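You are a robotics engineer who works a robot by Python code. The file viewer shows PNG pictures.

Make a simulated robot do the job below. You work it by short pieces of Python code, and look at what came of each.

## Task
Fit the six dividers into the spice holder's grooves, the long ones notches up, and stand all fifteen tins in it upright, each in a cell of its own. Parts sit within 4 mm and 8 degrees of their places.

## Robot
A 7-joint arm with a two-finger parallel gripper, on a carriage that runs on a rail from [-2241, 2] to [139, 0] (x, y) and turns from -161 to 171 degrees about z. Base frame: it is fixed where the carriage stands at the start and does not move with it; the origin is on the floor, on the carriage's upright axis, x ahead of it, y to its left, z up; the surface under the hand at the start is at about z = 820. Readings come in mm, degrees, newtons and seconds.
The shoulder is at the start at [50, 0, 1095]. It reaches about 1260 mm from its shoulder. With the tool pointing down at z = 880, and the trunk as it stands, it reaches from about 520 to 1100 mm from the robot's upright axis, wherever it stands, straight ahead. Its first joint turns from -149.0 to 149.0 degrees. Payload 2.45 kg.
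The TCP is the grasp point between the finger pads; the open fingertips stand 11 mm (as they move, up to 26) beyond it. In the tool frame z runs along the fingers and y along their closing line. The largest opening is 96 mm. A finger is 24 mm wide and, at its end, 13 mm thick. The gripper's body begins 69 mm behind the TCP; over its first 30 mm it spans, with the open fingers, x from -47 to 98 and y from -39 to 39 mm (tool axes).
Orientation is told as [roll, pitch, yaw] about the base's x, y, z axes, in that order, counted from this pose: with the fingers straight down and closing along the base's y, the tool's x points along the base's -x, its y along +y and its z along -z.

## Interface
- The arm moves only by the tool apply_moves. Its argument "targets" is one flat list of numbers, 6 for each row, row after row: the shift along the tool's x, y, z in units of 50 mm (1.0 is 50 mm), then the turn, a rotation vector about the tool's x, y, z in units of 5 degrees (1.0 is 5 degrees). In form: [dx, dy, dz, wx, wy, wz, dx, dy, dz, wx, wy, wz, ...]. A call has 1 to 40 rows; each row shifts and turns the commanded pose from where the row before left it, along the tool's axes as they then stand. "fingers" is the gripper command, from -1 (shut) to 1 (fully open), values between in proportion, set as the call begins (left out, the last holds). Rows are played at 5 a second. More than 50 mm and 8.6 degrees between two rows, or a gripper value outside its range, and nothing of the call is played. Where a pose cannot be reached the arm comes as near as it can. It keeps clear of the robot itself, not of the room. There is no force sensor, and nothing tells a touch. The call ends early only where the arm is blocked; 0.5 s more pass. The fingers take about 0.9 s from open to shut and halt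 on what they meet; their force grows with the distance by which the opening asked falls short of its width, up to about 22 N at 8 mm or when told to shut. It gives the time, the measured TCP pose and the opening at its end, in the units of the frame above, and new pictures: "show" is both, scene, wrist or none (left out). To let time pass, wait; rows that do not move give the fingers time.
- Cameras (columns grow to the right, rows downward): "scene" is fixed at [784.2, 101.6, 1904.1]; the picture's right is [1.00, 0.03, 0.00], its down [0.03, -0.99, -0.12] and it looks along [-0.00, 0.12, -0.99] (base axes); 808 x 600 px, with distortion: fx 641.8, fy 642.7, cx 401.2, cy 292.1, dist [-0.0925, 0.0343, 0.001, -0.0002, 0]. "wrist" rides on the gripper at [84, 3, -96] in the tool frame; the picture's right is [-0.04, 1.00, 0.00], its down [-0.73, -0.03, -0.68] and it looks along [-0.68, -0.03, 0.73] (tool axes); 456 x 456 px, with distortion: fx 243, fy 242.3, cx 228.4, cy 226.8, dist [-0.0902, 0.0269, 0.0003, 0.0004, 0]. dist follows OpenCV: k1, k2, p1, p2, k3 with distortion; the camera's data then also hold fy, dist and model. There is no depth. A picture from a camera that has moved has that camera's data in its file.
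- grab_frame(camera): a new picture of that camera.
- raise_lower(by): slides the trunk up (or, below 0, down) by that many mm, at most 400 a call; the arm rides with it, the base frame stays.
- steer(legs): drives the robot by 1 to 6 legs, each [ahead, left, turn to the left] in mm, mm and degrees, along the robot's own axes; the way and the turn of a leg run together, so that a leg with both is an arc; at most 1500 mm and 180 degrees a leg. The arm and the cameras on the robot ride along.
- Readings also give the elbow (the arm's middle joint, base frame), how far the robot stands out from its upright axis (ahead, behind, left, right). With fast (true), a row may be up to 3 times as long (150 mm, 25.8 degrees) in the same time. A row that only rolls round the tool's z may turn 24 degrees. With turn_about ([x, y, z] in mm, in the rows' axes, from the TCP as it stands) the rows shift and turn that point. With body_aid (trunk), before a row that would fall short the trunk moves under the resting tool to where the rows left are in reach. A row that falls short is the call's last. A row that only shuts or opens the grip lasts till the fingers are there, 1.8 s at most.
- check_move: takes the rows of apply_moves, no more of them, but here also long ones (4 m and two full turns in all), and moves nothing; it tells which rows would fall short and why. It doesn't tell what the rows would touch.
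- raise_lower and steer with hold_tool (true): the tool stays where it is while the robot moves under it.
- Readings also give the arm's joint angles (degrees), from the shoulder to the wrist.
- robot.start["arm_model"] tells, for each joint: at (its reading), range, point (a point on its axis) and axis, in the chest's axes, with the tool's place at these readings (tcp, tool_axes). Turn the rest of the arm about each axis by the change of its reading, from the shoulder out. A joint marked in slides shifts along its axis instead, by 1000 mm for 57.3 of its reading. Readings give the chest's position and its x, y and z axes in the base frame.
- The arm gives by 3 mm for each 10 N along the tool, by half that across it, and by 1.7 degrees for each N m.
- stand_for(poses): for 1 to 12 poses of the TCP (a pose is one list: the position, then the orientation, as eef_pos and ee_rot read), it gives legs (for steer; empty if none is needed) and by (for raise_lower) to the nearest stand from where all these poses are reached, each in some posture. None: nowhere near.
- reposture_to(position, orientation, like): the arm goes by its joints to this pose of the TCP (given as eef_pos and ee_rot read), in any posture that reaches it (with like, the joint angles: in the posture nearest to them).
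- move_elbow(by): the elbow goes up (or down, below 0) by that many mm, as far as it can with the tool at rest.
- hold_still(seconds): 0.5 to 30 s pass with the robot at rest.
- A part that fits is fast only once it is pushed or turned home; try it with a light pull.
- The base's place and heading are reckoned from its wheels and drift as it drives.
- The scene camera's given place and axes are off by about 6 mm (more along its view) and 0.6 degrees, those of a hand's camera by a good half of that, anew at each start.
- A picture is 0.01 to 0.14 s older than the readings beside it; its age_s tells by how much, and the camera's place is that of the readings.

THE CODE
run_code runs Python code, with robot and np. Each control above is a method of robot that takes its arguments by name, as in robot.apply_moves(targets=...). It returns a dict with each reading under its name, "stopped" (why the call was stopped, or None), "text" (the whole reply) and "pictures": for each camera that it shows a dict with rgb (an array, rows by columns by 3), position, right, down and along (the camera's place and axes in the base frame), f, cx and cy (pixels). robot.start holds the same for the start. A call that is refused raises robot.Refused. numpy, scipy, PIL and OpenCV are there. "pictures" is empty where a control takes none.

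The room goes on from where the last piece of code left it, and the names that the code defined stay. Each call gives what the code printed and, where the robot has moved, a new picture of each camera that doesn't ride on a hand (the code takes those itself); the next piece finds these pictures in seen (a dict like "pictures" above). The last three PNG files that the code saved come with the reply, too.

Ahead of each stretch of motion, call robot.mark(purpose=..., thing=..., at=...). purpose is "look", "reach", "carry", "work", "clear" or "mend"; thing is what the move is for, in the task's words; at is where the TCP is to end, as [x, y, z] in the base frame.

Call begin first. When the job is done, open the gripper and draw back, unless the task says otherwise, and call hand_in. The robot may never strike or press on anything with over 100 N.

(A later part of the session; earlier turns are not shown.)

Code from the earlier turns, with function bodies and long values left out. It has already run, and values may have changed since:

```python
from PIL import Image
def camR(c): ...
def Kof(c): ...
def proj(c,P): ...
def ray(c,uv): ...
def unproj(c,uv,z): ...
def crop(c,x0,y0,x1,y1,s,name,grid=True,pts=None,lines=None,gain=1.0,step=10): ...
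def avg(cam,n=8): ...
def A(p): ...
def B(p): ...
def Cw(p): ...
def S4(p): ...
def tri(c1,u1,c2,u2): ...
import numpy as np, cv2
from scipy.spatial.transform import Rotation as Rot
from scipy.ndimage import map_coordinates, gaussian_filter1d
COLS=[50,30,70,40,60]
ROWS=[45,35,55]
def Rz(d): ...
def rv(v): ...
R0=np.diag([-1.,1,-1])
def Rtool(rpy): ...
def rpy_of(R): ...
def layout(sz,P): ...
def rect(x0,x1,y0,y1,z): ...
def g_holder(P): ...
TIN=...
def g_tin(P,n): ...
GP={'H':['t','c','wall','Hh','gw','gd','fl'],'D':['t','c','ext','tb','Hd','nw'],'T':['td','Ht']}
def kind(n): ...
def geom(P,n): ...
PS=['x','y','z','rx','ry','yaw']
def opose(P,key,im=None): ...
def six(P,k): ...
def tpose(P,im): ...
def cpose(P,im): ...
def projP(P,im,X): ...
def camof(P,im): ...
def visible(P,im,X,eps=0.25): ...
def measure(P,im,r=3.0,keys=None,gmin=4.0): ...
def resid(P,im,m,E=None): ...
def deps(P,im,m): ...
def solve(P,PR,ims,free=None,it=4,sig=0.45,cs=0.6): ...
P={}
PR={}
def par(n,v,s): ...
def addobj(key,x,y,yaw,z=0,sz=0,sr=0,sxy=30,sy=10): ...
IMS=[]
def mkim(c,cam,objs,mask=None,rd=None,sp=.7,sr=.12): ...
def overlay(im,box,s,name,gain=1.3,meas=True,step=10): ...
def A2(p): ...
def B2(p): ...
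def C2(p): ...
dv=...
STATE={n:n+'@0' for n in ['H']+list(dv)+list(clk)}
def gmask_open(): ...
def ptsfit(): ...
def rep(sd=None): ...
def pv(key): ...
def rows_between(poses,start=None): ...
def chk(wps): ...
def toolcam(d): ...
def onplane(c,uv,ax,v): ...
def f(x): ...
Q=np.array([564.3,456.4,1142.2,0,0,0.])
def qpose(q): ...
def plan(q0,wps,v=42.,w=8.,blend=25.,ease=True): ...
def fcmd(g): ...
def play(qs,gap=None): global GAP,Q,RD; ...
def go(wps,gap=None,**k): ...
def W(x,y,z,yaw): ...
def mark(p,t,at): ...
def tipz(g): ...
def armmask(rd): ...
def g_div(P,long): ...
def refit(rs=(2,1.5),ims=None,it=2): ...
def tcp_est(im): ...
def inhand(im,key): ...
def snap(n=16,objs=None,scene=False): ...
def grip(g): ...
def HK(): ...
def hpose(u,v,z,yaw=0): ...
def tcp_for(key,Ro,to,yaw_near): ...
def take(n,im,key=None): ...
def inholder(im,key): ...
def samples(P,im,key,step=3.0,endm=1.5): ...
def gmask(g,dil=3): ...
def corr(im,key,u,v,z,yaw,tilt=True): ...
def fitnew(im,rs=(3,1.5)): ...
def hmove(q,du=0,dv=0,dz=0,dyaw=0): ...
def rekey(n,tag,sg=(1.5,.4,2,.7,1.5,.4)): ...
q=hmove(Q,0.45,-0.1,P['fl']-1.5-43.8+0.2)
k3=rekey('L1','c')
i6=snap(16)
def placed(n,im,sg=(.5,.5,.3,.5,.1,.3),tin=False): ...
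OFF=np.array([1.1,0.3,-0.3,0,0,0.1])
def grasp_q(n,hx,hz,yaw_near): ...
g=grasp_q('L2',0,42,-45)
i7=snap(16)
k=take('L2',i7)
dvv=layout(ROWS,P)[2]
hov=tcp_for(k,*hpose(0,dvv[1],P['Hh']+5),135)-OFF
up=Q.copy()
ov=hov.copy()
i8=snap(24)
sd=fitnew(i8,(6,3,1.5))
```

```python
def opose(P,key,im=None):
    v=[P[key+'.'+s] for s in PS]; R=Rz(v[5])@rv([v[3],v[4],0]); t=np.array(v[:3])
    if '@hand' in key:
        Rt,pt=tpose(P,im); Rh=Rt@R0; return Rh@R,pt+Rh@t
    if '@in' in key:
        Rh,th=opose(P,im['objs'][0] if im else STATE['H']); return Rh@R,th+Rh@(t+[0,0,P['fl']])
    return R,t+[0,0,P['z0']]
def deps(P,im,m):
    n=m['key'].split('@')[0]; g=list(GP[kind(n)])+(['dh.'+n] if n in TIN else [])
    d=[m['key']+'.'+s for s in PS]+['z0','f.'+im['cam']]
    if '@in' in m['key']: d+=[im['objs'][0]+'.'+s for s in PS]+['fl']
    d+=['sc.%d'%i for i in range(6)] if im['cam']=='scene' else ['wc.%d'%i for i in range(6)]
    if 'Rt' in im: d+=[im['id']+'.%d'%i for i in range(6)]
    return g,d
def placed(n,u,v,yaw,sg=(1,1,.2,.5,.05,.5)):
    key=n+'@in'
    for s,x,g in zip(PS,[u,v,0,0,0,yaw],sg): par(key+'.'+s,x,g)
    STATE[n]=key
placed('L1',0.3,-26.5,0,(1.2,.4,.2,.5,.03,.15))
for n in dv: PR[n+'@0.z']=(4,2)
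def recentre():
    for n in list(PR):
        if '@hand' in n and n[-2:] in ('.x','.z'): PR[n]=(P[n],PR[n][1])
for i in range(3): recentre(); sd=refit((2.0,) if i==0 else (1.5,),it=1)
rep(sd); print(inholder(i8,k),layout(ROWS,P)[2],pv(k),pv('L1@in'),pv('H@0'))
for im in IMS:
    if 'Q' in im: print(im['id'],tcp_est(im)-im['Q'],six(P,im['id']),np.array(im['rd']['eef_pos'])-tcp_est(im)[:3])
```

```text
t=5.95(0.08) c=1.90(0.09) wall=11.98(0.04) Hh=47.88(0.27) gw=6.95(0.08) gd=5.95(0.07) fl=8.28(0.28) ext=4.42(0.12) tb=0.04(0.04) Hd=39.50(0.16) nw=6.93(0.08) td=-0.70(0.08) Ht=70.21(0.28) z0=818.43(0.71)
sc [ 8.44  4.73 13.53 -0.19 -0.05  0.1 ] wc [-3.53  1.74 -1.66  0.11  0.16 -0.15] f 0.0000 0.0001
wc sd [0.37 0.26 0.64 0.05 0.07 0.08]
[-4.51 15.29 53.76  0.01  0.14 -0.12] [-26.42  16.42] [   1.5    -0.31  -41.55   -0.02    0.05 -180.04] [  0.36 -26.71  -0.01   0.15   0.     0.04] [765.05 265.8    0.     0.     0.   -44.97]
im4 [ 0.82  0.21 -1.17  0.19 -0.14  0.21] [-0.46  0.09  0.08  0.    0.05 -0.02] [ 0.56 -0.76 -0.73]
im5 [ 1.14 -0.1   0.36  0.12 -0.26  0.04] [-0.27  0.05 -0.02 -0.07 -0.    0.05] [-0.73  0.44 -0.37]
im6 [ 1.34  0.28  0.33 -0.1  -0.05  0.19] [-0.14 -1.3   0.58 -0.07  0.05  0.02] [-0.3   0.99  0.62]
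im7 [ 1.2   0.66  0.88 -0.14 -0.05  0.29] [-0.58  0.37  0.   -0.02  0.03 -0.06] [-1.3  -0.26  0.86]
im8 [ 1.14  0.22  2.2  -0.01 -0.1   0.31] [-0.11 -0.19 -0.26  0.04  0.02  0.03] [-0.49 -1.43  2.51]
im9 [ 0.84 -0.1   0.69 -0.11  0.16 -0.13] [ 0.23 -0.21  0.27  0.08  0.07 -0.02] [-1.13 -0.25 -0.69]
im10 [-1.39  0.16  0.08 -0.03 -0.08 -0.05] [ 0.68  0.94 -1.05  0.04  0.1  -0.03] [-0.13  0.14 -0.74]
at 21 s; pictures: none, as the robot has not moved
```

```python
def corr(im,key,u,v,z,yaw):
    "shift and turn (no tilt) that brings the held part's bottom centre to this place in the holder"
    h=inholder(im,key); dy=(yaw-h[5]+90)%180-90
    return hmove(im['Q'],u-h[0],v-h[1],z-h[2],dy)
def look(key,rs=(3,1.5),n=16,show=False):
    im=snap(n); sd=fitnew(im,rs); h=inholder(im,key)
    print('in holder',h,'in hand',pv(key),'err',tcp_est(im)-Q)
    if show: overlay(im,(0,0,456,340),2.8,'a.png',step=20)
    return im
q=corr(i8,k,0,16.45,P['Hh']+2.3,0); print(q-Q)
go([q],v=10)
im=look(k,show=True)
```

```text
[ 4.01 -2.37 -3.58  0.    0.    0.12]
t=21.8 rows=1 Q [778.93 275.94 910.08   0.     0.   135.13] err [-1.63  2.06  0.12 -0.1  -0.1  -0.23] gap 5.9 
in holder [-0.66 17.07 50.64  0.11  0.19 -0.18] in hand [   1.54   -0.43  -41.56    0.08    0.07 -180.04] err [-1.49  0.85  0.45 -0.03 -0.12 -0.25]
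at 22 s; pictures: scene, a.png
```

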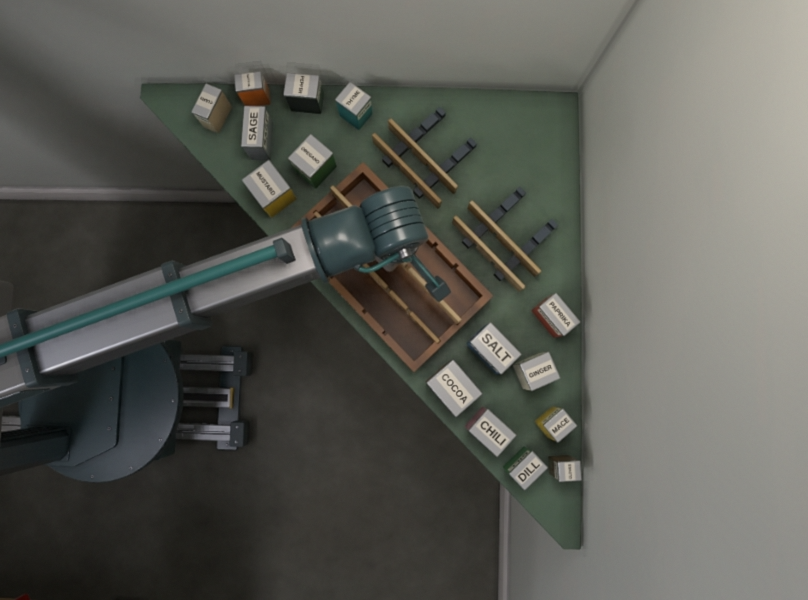

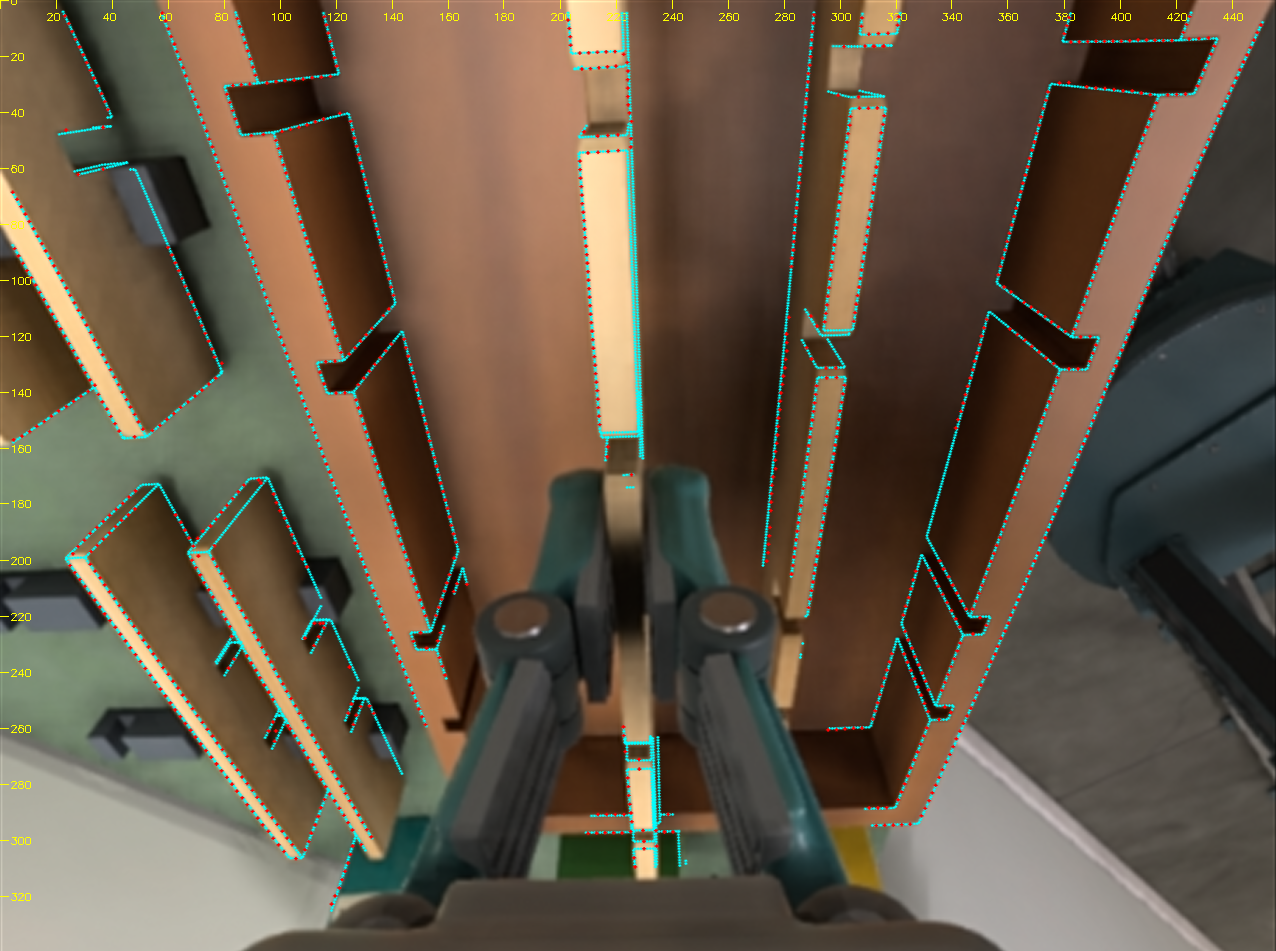

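```python
q1=corr(im,k,0,16.47,P['Hh']+1.8,0); q2=hmove(q1,dz=-2); q3=hmove(q2,dz=-3)
play([q1,q2,q3]); k2=rekey('L2','b'); im=look(k2,show=True)
```

```text
t=22.7 rows=3 Q [778.97 275.05 904.15   0.     0.   135.31] err [-1.17 -0.45 -0.35  0.    0.1  -0.01] gap 5.9 
in holder [ 0.57 16.87 43.84  0.18  0.09  0.07] in hand [   1.39   -0.53  -41.56    0.14    0.08 -180.15] err [-1.25  0.83 -0.41 -0.04 -0.01 -0.07]
at 23 s; pictures: scene, a.png
```

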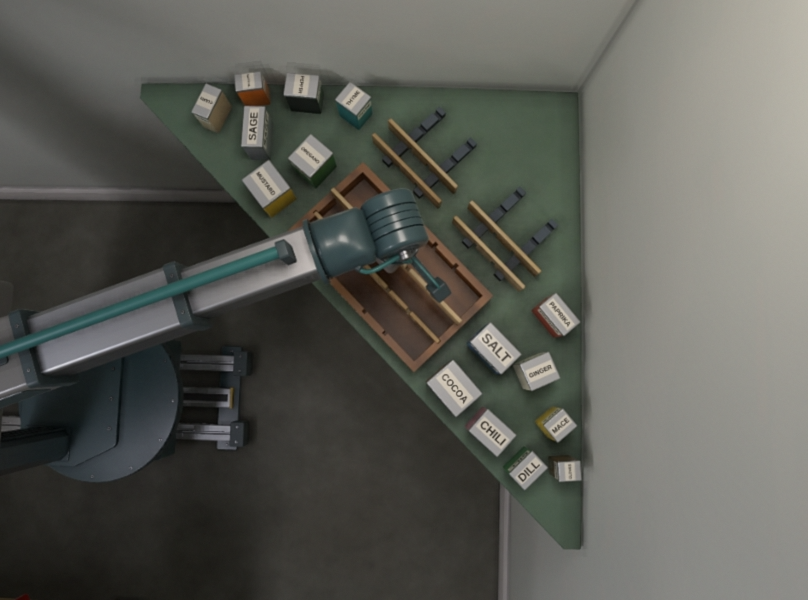

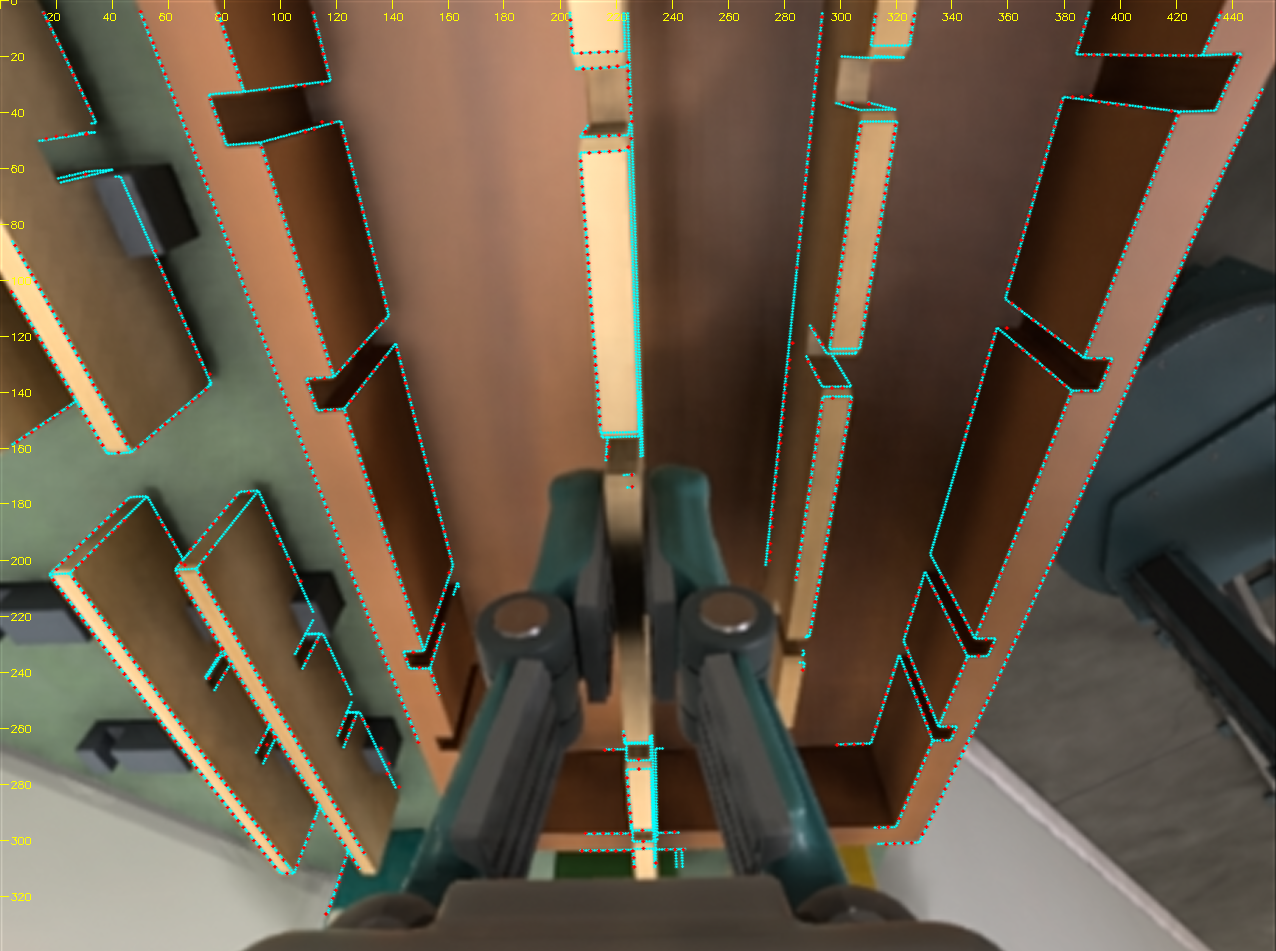

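```python
q=corr(im,k2,0.2,16.55,P['fl']-1.5,0.05); go([q],v=12); k3=rekey('L2','c'); im=look(k3,show=True); print(P['fl'])
```

```text
t=24.0 rows=5 Q [778.48 275.08 867.08   0.     0.   135.29] err [-0.98  0.62  0.82 -0.1   0.1   0.01] gap 5.9 
in holder [-0.37 16.78  8.53  0.26  0.07  0.09] in hand [   1.39   -0.57  -41.54    0.18    0.01 -180.14] err [-1.54  1.25  1.33 -0.09 -0.06 -0.04]
8.268286639548956
at 24 s; pictures: scene, a.png
```

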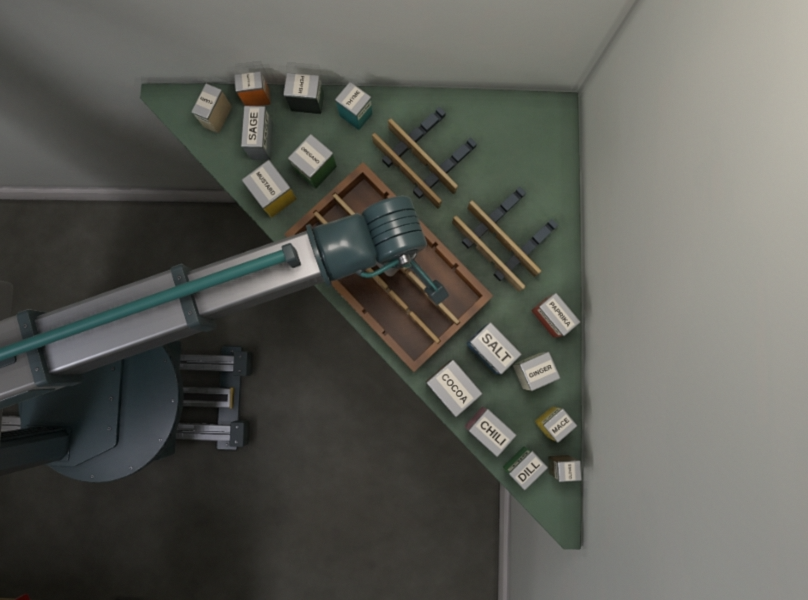

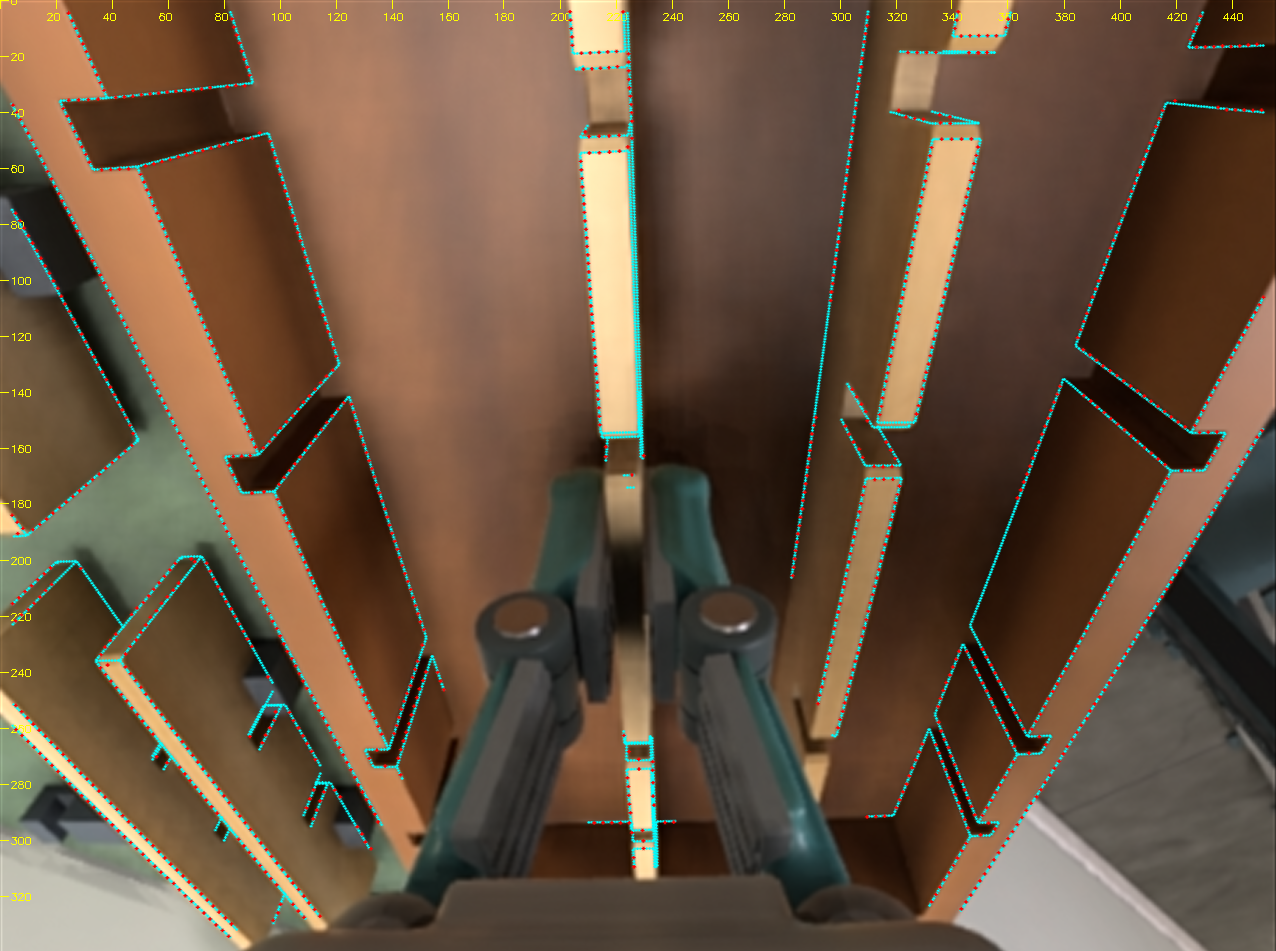

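```python
placed('L2',-0.3,16.7,0,(1.2,.4,.2,.5,.03,.15))
def off(yaw):
    A_=[];b=[]
    for im in IMS:
        if 'Q' in im and not im.get('contact'):
            e=tcp_est(im)-im['Q']; R=Rz(im['Q'][5])[:2,:2]; A_.append(np.c_[np.eye(2),R]); b.append(e[:2])
    x=np.linalg.solve(np.vstack(A_).T@np.vstack(A_)+np.eye(4)*.5,np.vstack(A_).T@np.hstack(b))
    return np.r_[x[:2]+Rz(yaw)[:2,:2]@x[2:],0.2,0,0,0]
def grasp_q(n,hx,hz,yaw_near):
    R,t=opose(P,STATE[n]); y=P[STATE[n]+'.yaw']; y=(y-yaw_near+90)%180-90+yaw_near
    return np.r_[t+R@[hx,0,hz],0,0,y]-off(y)
def to_divider(n,yaw,last):
    mark('clear',last,Q+[0,0,45,0,0,0]); grip(24)
    g=grasp_q(n,-4,42,yaw); mark('reach','short divider',g)
    up=Q.copy(); up[2]=918; ov=g.copy(); ov[2]=918
    go([up,ov,g],v=38,blend=[15,15])
    im=snap(16); sd=fitnew(im); print('in hand',inhand(im,STATE[n]),'err',tcp_est(im)-Q)
    overlay(im,(0,0,456,340),2.8,'a.png',step=20); return im
im=to_divider('SA',135,'long divider')
```

```text
t=25.1 rows=1 Q [778.48 275.08 867.08   0.     0.   135.29] err [-1.68  1.72 -0.08 -0.1   0.1   0.01] gap 24.2 
t=27.5 rows=9 Q [795.3  426.43 865.59   0.     0.   135.01] err [-0.5  -0.03  0.11  0.    0.2  -0.21] gap 24.2 
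in hand [  4.61  -0.48 -41.98   0.01  -0.13   0.22] err [-1.61 -0.15  0.24 -0.01  0.13 -0.21]
at 27 s; pictures: scene, a.png
```

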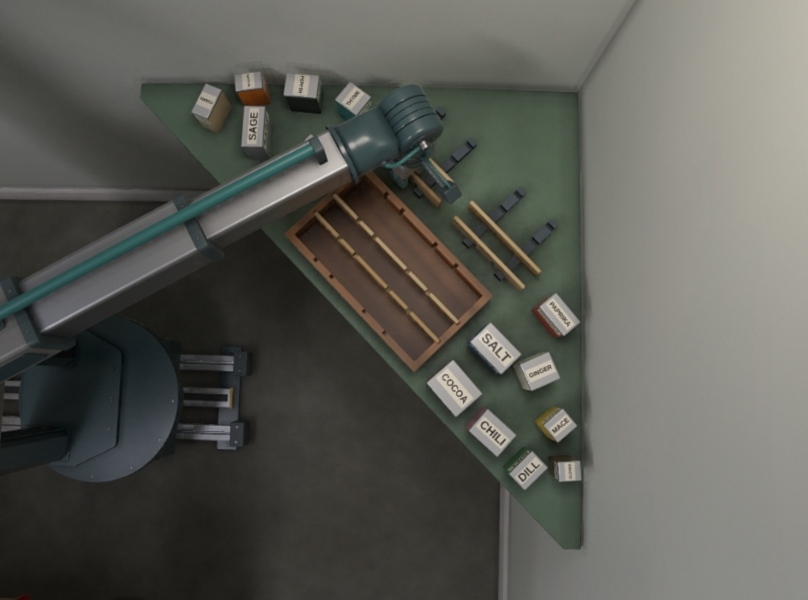

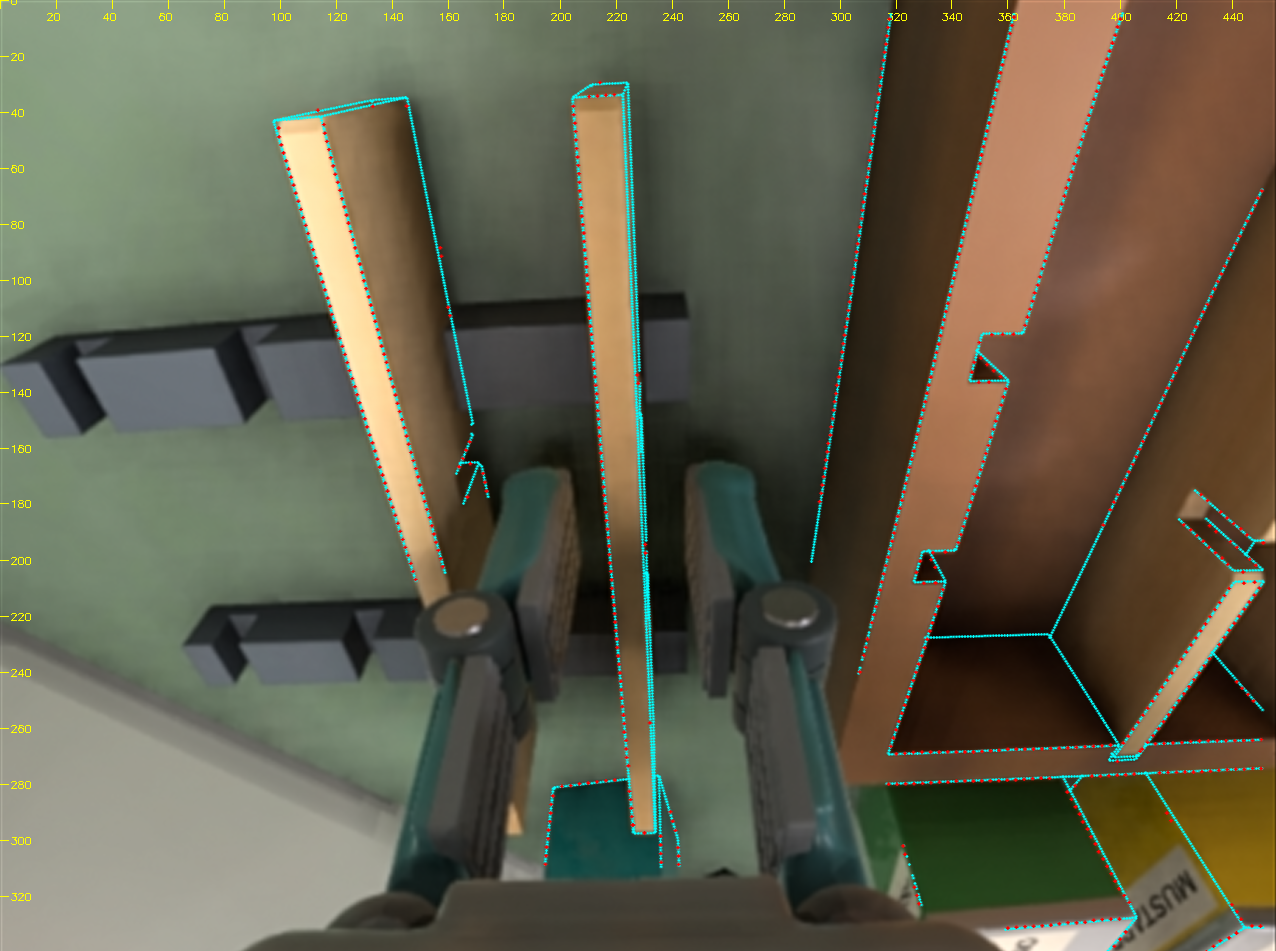

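```python
def g_div(P,long):
    L,_,du=layout(COLS if long else ROWS,P); a=L/2+P['ext']; h=P['t']/2+P['tb']; H=P['Hd']; g=P['nw']/2; ch=P['ch']
    us=[-a]+[x for u in du for x in (u-g,u+g)]+[a]; E=[];T=[]
    zn,zo=(H,0) if long else (0,H); zc=H-ch if long else ch
    Bx=[((-a+ch,-h,0 if long else H/2),(a-ch,h,H/2 if long else H))]
    E+=rect(-a+ch,a-ch,-h,h,zo); T+=['db' if long else 'dt']*4
    for i in range(0,len(us),2):
        x0=us[i]+ch; x1=us[i+1]-ch
        E+=rect(x0,x1,-h,h,zn); T+=(['dt','dn','dt','dn'] if long else ['db']*4)
        Bx.append(((x0,-h,0),(x1,h,H))); Bx.append(((us[i],-h,ch),(us[i+1],h,H-ch)))
    for s in (-1,1):
        for s2 in (-1,1): E+=[((s2*a,s*h,ch),(s2*a,s*h,H-ch))]; T+=['dv']
        for u in us[1:-1]: E+=[((u,s*h,H/2),(u,s*h,zc))]; T+=['dn']
        E+=[((s*a,-h,H-ch),(s*a,h,H-ch))]; T+=['dt']
    for u in us[1:-1]: E+=[((u,-h,zc),(u,h,zc))]; T+=['dn']
    return np.array(E,float),T,np.array(Bx,float)
P['ext']=5.1; PR['ext']=(5.1,1)
for i in range(2): recentre(); sd=refit((2.0,) if i==0 else (1.5,),it=1)
rep(sd); print(P['ch'],pv('L1@in'),pv('L2@in')); print(inhand(im,'SA@0'))
def take(n,im):
    h=inhand(im,STATE[n]); key=n+'@hand'; yaw=round(h[5]/90)*90
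    for s,v,sg in zip(PS,[h[0],-0.15,h[2],0,0,yaw],[.7,.35,.5,.3,.4,.3]): par(key+'.'+s,v,sg)
    STATE[n]=key; return key
def carry_short(n,im,j):
    mark('reach','short divider',Q); grip(0); k=take(n,im); u=layout(COLS,P)[2][j]
    hov=tcp_for(k,*hpose(u,0,P['Hh']+3.5,90),45); hov[3:5]=0; hov-=off(hov[5]); assert abs(hov[5]-45)<5
    mark('carry','short divider',hov-[0,0,43.5,0,0,0])
    up=Q.copy(); up[2]=924; ov=hov.copy(); ov[2]=924
    go([up,ov,hov],v=35,blend=[10,10])
    print('target u',u); return k,look(k,(4,2.5,1.5),show=True)
k,im=carry_short('SA',im,0)
```

```text
t=5.91(0.08) c=1.92(0.09) wall=11.96(0.03) Hh=48.00(0.23) gw=6.96(0.06) gd=5.95(0.05) fl=8.38(0.24) ext=4.64(0.10) tb=0.05(0.04) Hd=39.49(0.12) nw=6.96(0.06) td=-0.69(0.08) Ht=70.27(0.25) z0=818.54(0.64)
sc [ 7.94  4.19 13.36 -0.22 -0.04  0.12] wc [-3.33  1.48 -1.83  0.11  0.19 -0.15] f 0.0000 0.0003
wc sd [0.24 0.2  0.58 0.04 0.06 0.07]
1.4861685201951602 [  0.32 -26.77  -0.11   0.08   0.     0.05] [-0.26 16.35  0.11  0.1   0.    0.08]
[  4.61  -0.5  -41.7    0.    -0.13   0.2 ]
t=28.2 rows=1 Q [795.3  426.43 865.59   0.     0.   135.01] err [-0.5  -0.03  0.01  0.    0.2  -0.21] gap 5.8 
t=31.7 rows=15 Q [700.12 322.26 911.54   0.     0.    45.02] err [-0.32  1.24 -0.04  0.    0.1  -0.02] gap 5.8 
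target u -86.75564201066939
in holder [-86.32  -0.02  51.08   0.06  -0.16  89.95] in hand [  4.7   -0.26 -41.46   0.03  -0.14   0.08] err [ 0.07  1.29 -0.66  0.02 -0.02 -0.14]
at 32 s; pictures: scene, a.png
```

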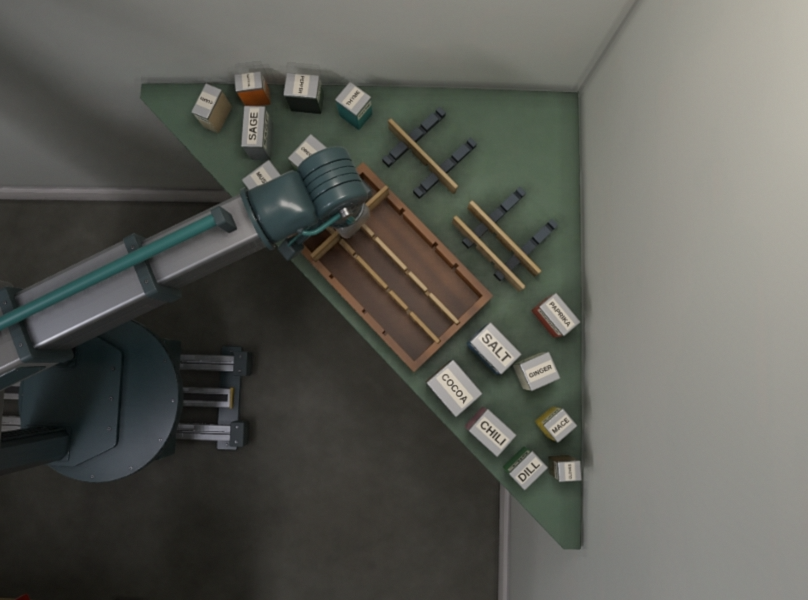

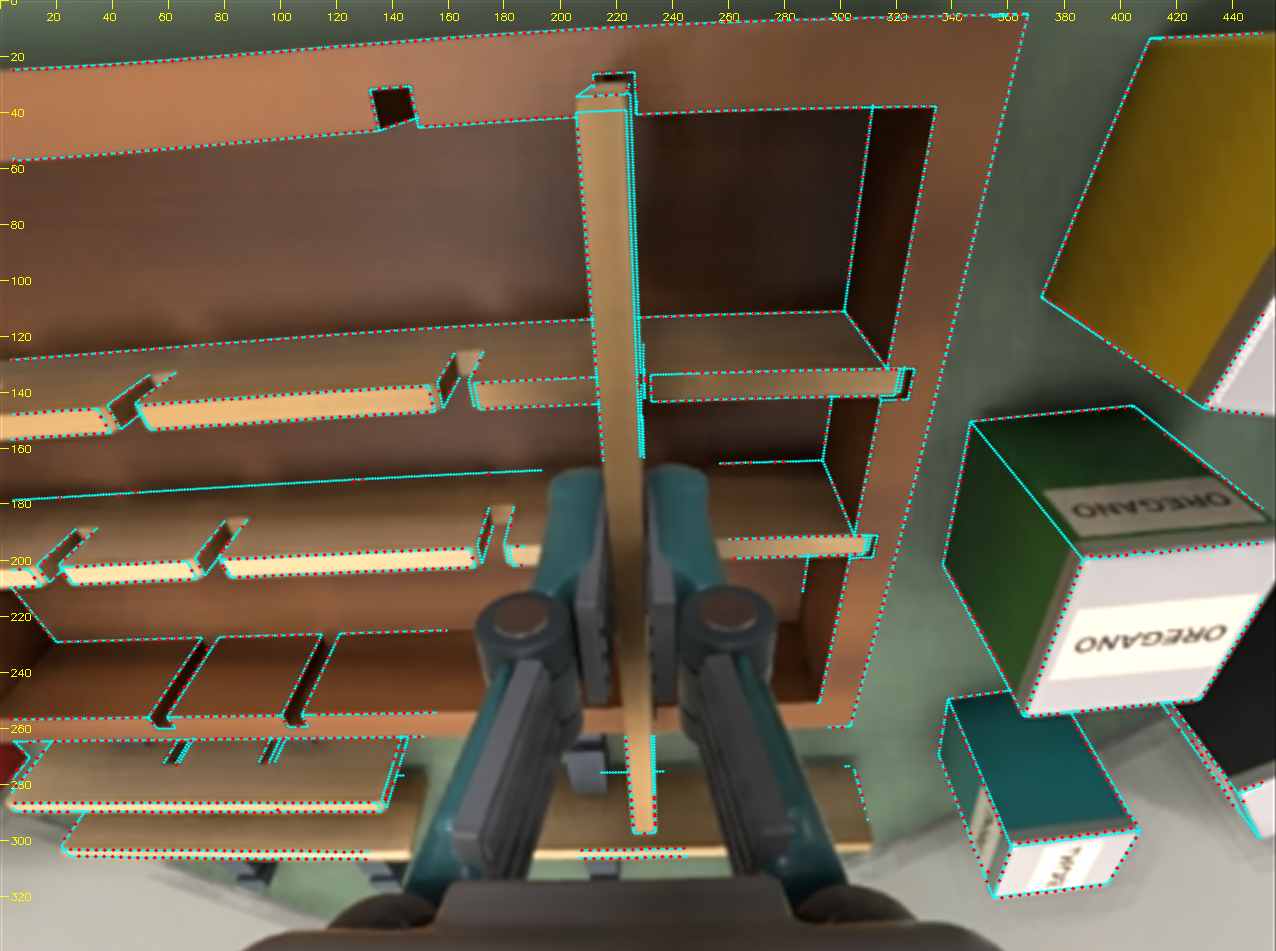

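```python
def insert_short(n,k,im,j):
    u=layout(COLS,P)[2][j]; h=inholder(im,k)
    if abs(h[0]-u)+abs(h[5]-90)*1.4>0.9 or abs(h[1])>1.3:
        go([corr(im,k,u,-0.1,P['Hh']+2.2,90)],v=10); im=look(k)
    q1=corr(im,k,u,-0.1,P['Hh']+1.6,90); q2=hmove(q1,dz=-2.2); q3=hmove(q2,dz=-3.5)
    play([q1,q2,q3]); k2=rekey(n,'b',(.5,.3,1.5,.3,1.5,.3)); im=look(k2,show=True); h=inholder(im,k2)
    if h[2]>P['Hh']-2.6 or abs(pv(k2)[4]-pv(k)[4])>.4: print('CAUGHT?'); return k2,im
    go([corr(im,k2,u,-0.1,P['fl']-1.6,90)],v=12); k3=rekey(n,'c',(.5,.3,1.5,.3,1.5,.3)); im=look(k3,show=True); im['contact']=1
    return k3,im
k,im=insert_short('SA',k,im,0)
```

```text
t=32.6 rows=3 Q [699.76 322.5  904.27   0.     0.    45.07] err [-0.96 -0.5  -0.87 -0.1   0.   -0.17] gap 5.8 
in holder [-86.64  -0.6   44.1    0.03  -0.19  90.  ] in hand [  4.72  -0.27 -41.32   0.03  -0.15   0.09] err [-0.31  0.83 -0.5   0.   -0.04 -0.15]
t=33.9 rows=5 Q [700.04 322.93 866.84   0.     0.    45.07] err [-0.24  0.37  2.36 -0.1   0.   -0.17] gap 5.8 
in holder [-87.21   0.21   8.56   0.03  -0.34  90.02] in hand [  4.84  -0.31 -41.61   0.06  -0.29   0.1 ] err [-0.6   1.35  1.74 -0.03 -0.05 -0.13]
at 34 s; pictures: scene, a.png
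```

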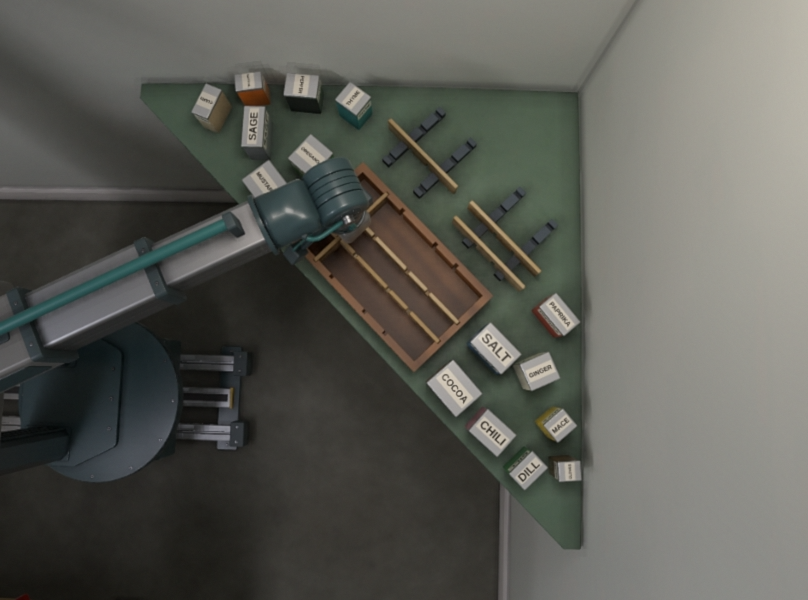

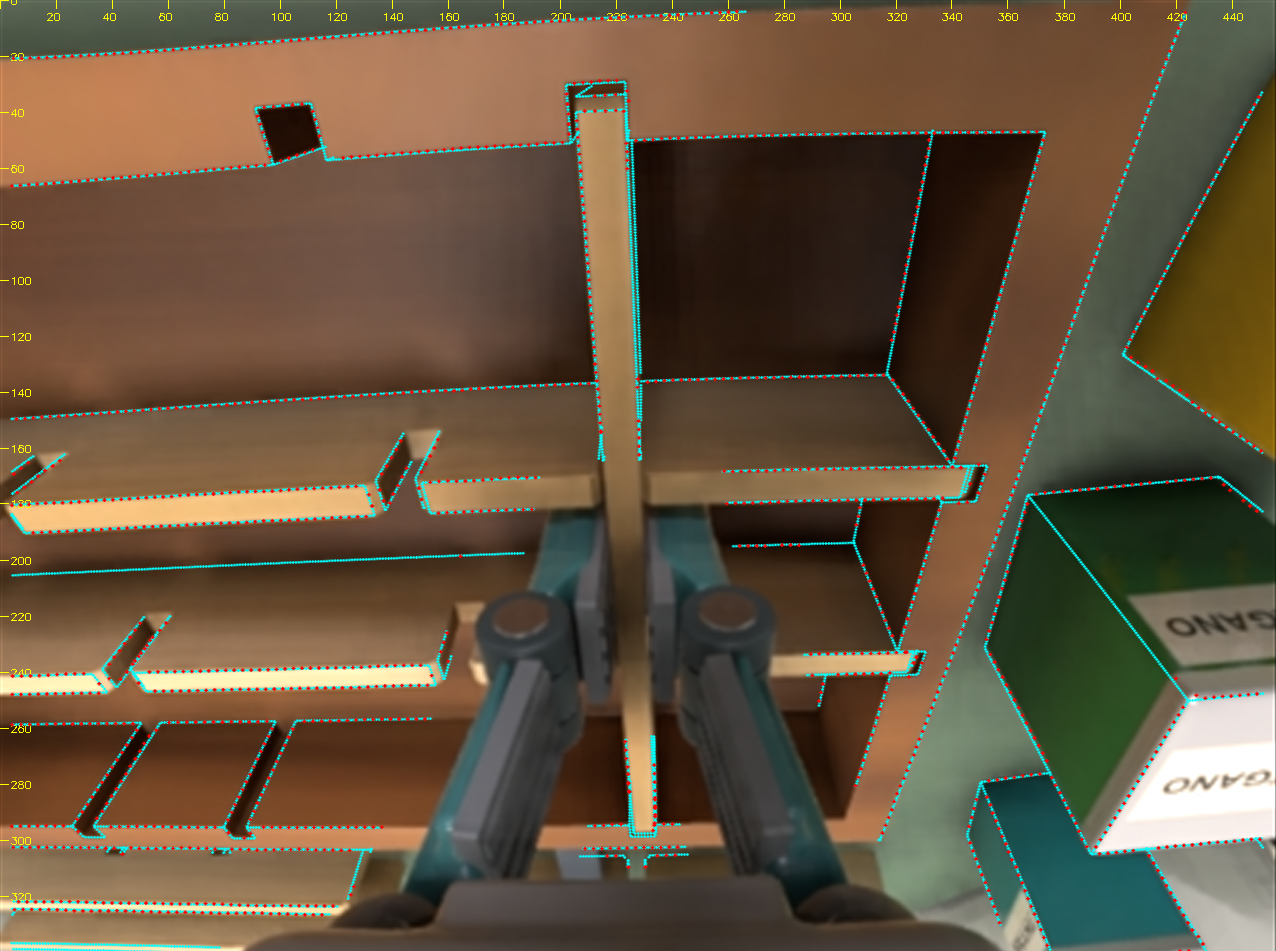

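```python
def placed_short(n,k,im):
    h=inholder(im,k); placed(n,h[0],h[1],90,(.5,1.0,.2,.5,.05,.2))
placed_short('SA',k,im)
im=to_divider('SD',135,'short divider')
h=inhand(im,'SD@0'); assert abs(h[1])<1.5 and abs(h[5])<1
k,im=carry_short('SD',im,3)
```

```text
t=34.6 rows=1 Q [700.04 322.93 866.84   0.     0.    45.07] err [-0.84  0.27 -0.44 -0.1   0.   -0.17] gap 24.1 
t=38.3 rows=16 Q [959.42 314.65 865.39   0.     0.   135.  ] err [-1.32  0.05 -0.69 -0.1   0.3  -0.2 ] gap 24.1 
in hand [  5.45  -0.02 -41.46  -0.    -0.02   0.12] err [-0.84 -0.33 -0.3   0.    0.02 -0.18]
t=39.1 rows=1 Q [959.42 314.65 865.39   0.     0.   135.  ] err [-1.42  0.05 -0.79 -0.1   0.3  -0.2 ] gap 5.9 
t=42.7 rows=15 Q [815.16 206.3  911.02   0.     0.    45.  ] err [-1.36 -0.4   0.48  0.1  -0.2  -0.1 ] gap 5.9 
target u 76.76349876442258
in holder [76.84 -0.62 51.66  0.31 -0.19 90.02] in hand [  5.45  -0.41 -41.4    0.13   0.     0.07] err [-0.71  0.87  0.43  0.18 -0.19 -0.05]
at 43 s; pictures: scene, a.png
```

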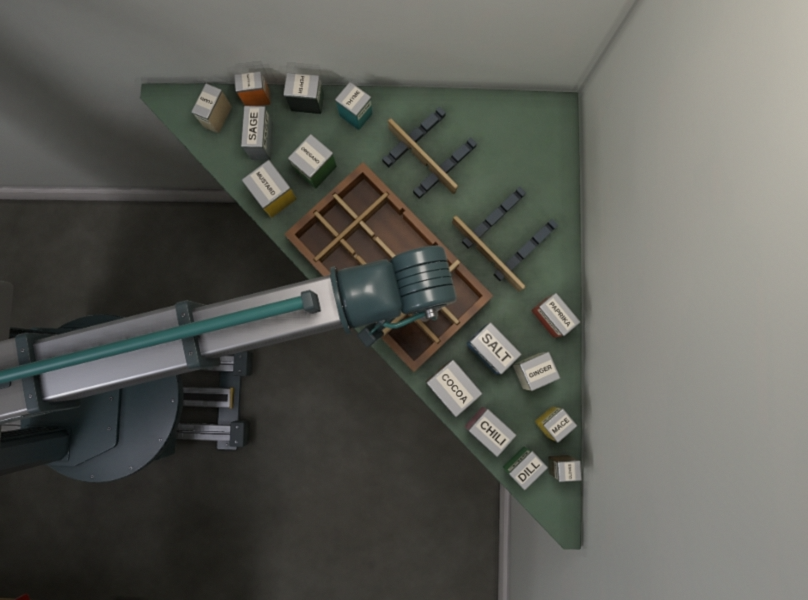

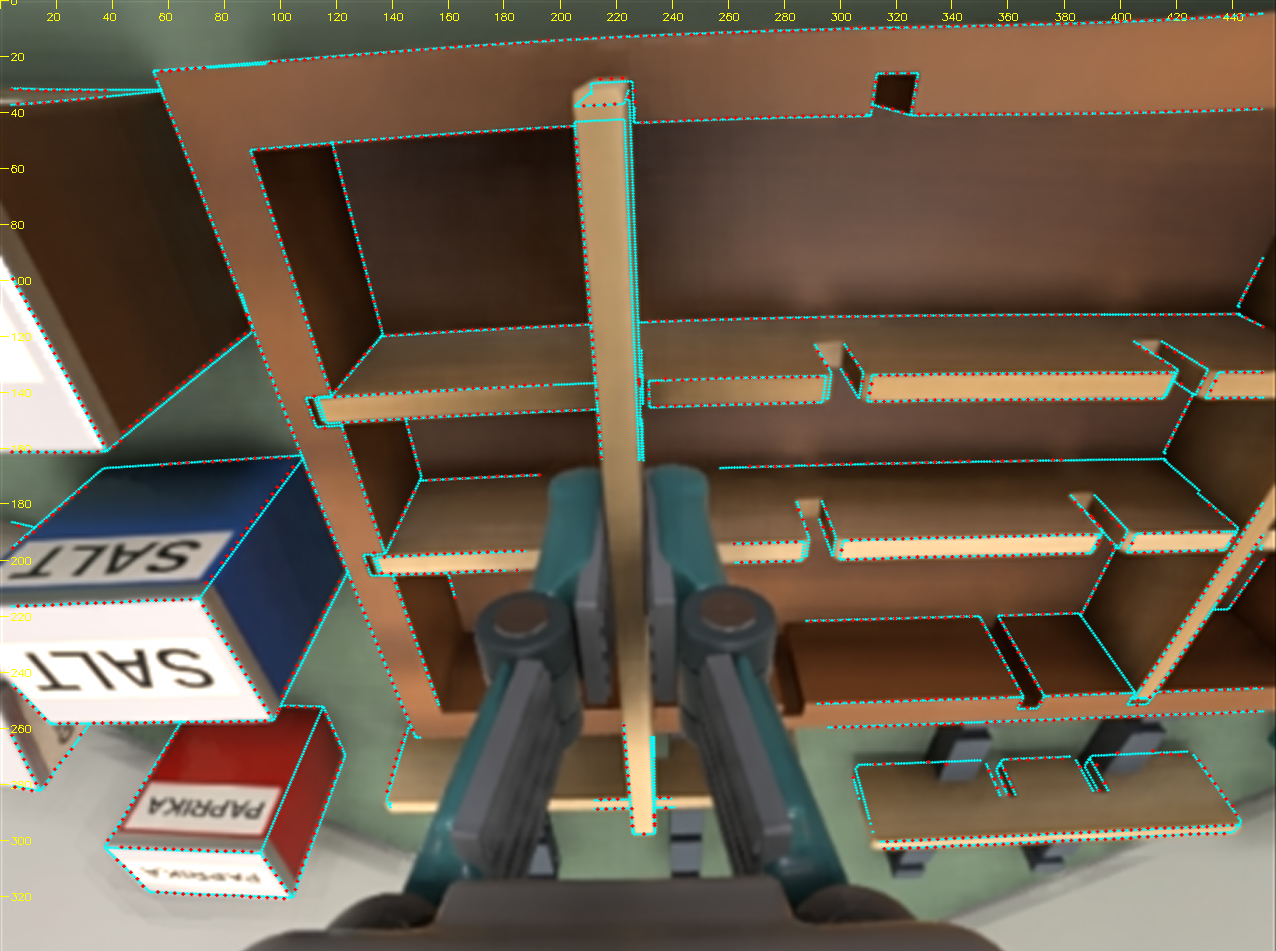

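```python
a=crop(im['rgb'],190,10,250,60,10,None,gain=1.6); b=overlay(im,(190,10,250,60),10,None,gain=1.6)
imA=[x for x in IMS if 'SA@hand' in x['objs']][0]
c=crop(imA['rgb'],190,10,250,60,10,None,gain=1.6); d=overlay(imA,(190,10,250,60),10,None,gain=1.6)
Image.fromarray(np.vstack([np.hstack([a,b]),np.hstack([c,d])])).save('a.png')
a=crop(im['rgb'],210,275,250,310,14,None); b=overlay(im,(210,275,250,310),14,None,gain=1)
c=crop(imA['rgb'],210,275,250,310,14,None); d=overlay(imA,(210,275,250,310),14,None,gain=1)
Image.fromarray(np.vstack([np.hstack([a,b]),np.hstack([c,d])])).save('b.png')
```

```text
at 43 s; pictures: a.png, b.png
```

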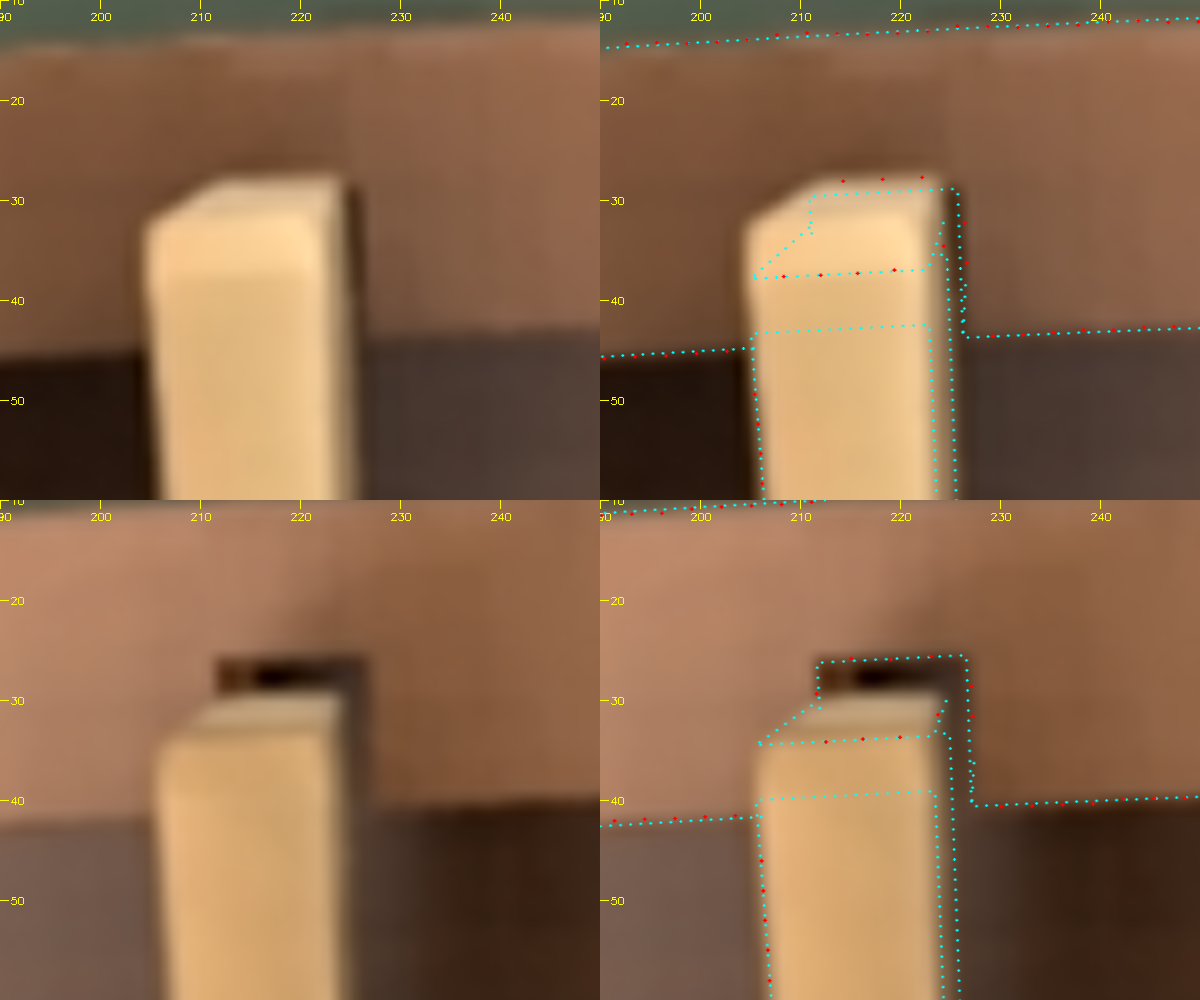

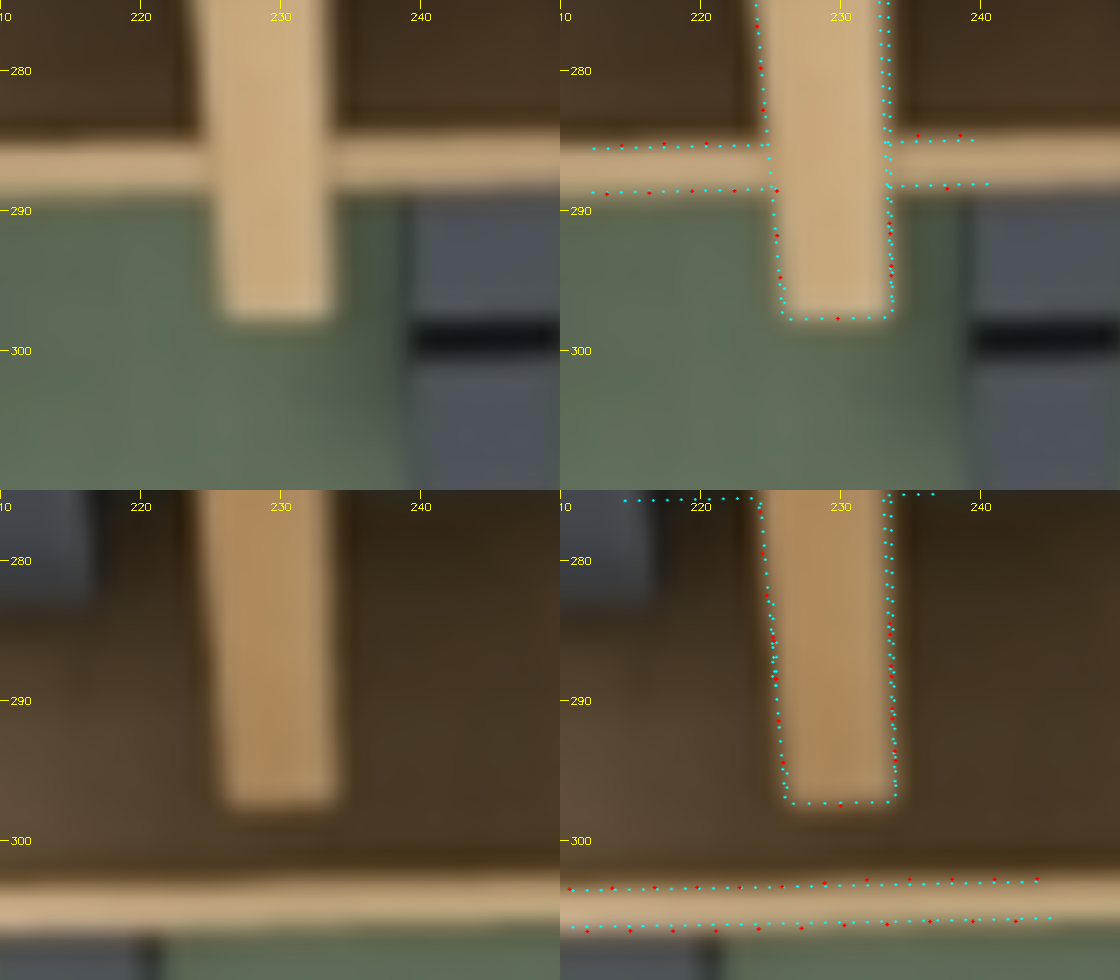

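```python
_gd=g_div
def g_div(P,long):
    E,T,Bx=_gd(P,long); L=layout(COLS if long else ROWS,P)[0]; a=L/2+P['ext']; h=P['t']/2+P['tb']
    return np.concatenate([E,[((s*a,-h,P['ch']),(s*a,h,P['ch'])) for s in (-1,1)]]),T+['dt']*2,Bx
def endscore(im,key):
    n=key.split('@')[0]; E,T,_=geom(P,n); R,t=opose(P,key,im); out=[]
    idx=[i for i,e in enumerate(E) if abs(e[0,0]-e[1,0])<1e-6 and abs(e[0,2]-e[1,2])<1e-6]
    X=np.array([E[i].mean(0) for i in idx])@R.T+t; vis=visible(P,im,X); uv=projP(P,im,X); X=X[vis&(uv[:,1]>5)&(uv[:,1]<120)]
    ds=np.arange(-4,4.01,.1)
    for d in ds:
        s=0
        for dy in (-1,0,1):
            uv=projP(P,im,X+R@[d,dy,0]); g=[np.array([map_coordinates(im['spl'][c],[uv[:,1]+e,uv[:,0]],order=3,prefilter=False) for c in range(3)]) for e in (-.7,.7)]
            s+=np.sqrt(np.linalg.norm(g[1]-g[0],axis=0)).sum()
        out.append(s)
    return ds,np.array(out),R
def fixlen(im,key):
    ds,s,R=endscore(im,key); d=ds[s.argmax()]; print('lengthwise search',round(d,2),'score %.1f vs %.1f at 0'%(s.max(),s[len(s)//2]))
    if abs(d)>.35:
        dl=Rz(P[key+'.yaw'])@[d,0,0]
        for a,x in zip('xy',dl):
            P[key+'.'+a]+=x
            if '@hand' in key: PR[key+'.'+a]=(PR[key+'.'+a][0]+x,PR[key+'.'+a][1])
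        return True
imG=IMS[-2]
fixlen(imG,'SD@0'); fixlen(im,k); fixlen(imA,'SA@hand')
for i in range(2): recentre(); sd=refit((1.5,),it=1)
rep(sd); print(inhand(imG,'SD@0'),pv(k),inholder(im,k))
overlay(im,(190,10,250,60),10,'a.png',gain=1.6);
```

```text
lengthwise search -1.4 score 52.8 vs 36.3 at 0
lengthwise search -1.6 score 48.3 vs 24.7 at 0
lengthwise search -1.4 score 56.0 vs 44.5 at 0
t=5.93(0.07) c=1.93(0.07) wall=11.94(0.02) Hh=47.88(0.17) gw=6.98(0.06) gd=5.94(0.04) fl=8.30(0.18) ext=4.72(0.07) tb=0.04(0.03) Hd=39.54(0.10) nw=6.97(0.05) td=-0.67(0.06) Ht=70.27(0.18) z0=818.05(0.46)
sc [ 7.89  3.16 13.31 -0.28 -0.04  0.16] wc [-3.3   1.59 -1.23  0.11  0.15 -0.11] f 0.0000 0.0004
wc sd [0.2  0.16 0.42 0.03 0.05 0.05]
[  4.26  -0.03 -41.9   -0.01  -0.06   0.1 ] [  4.13  -0.38 -41.14   0.12  -0.02   0.06] [76.83 -1.92 52.25  0.29 -0.22 90.01]
at 43 s; pictures: a.png
```

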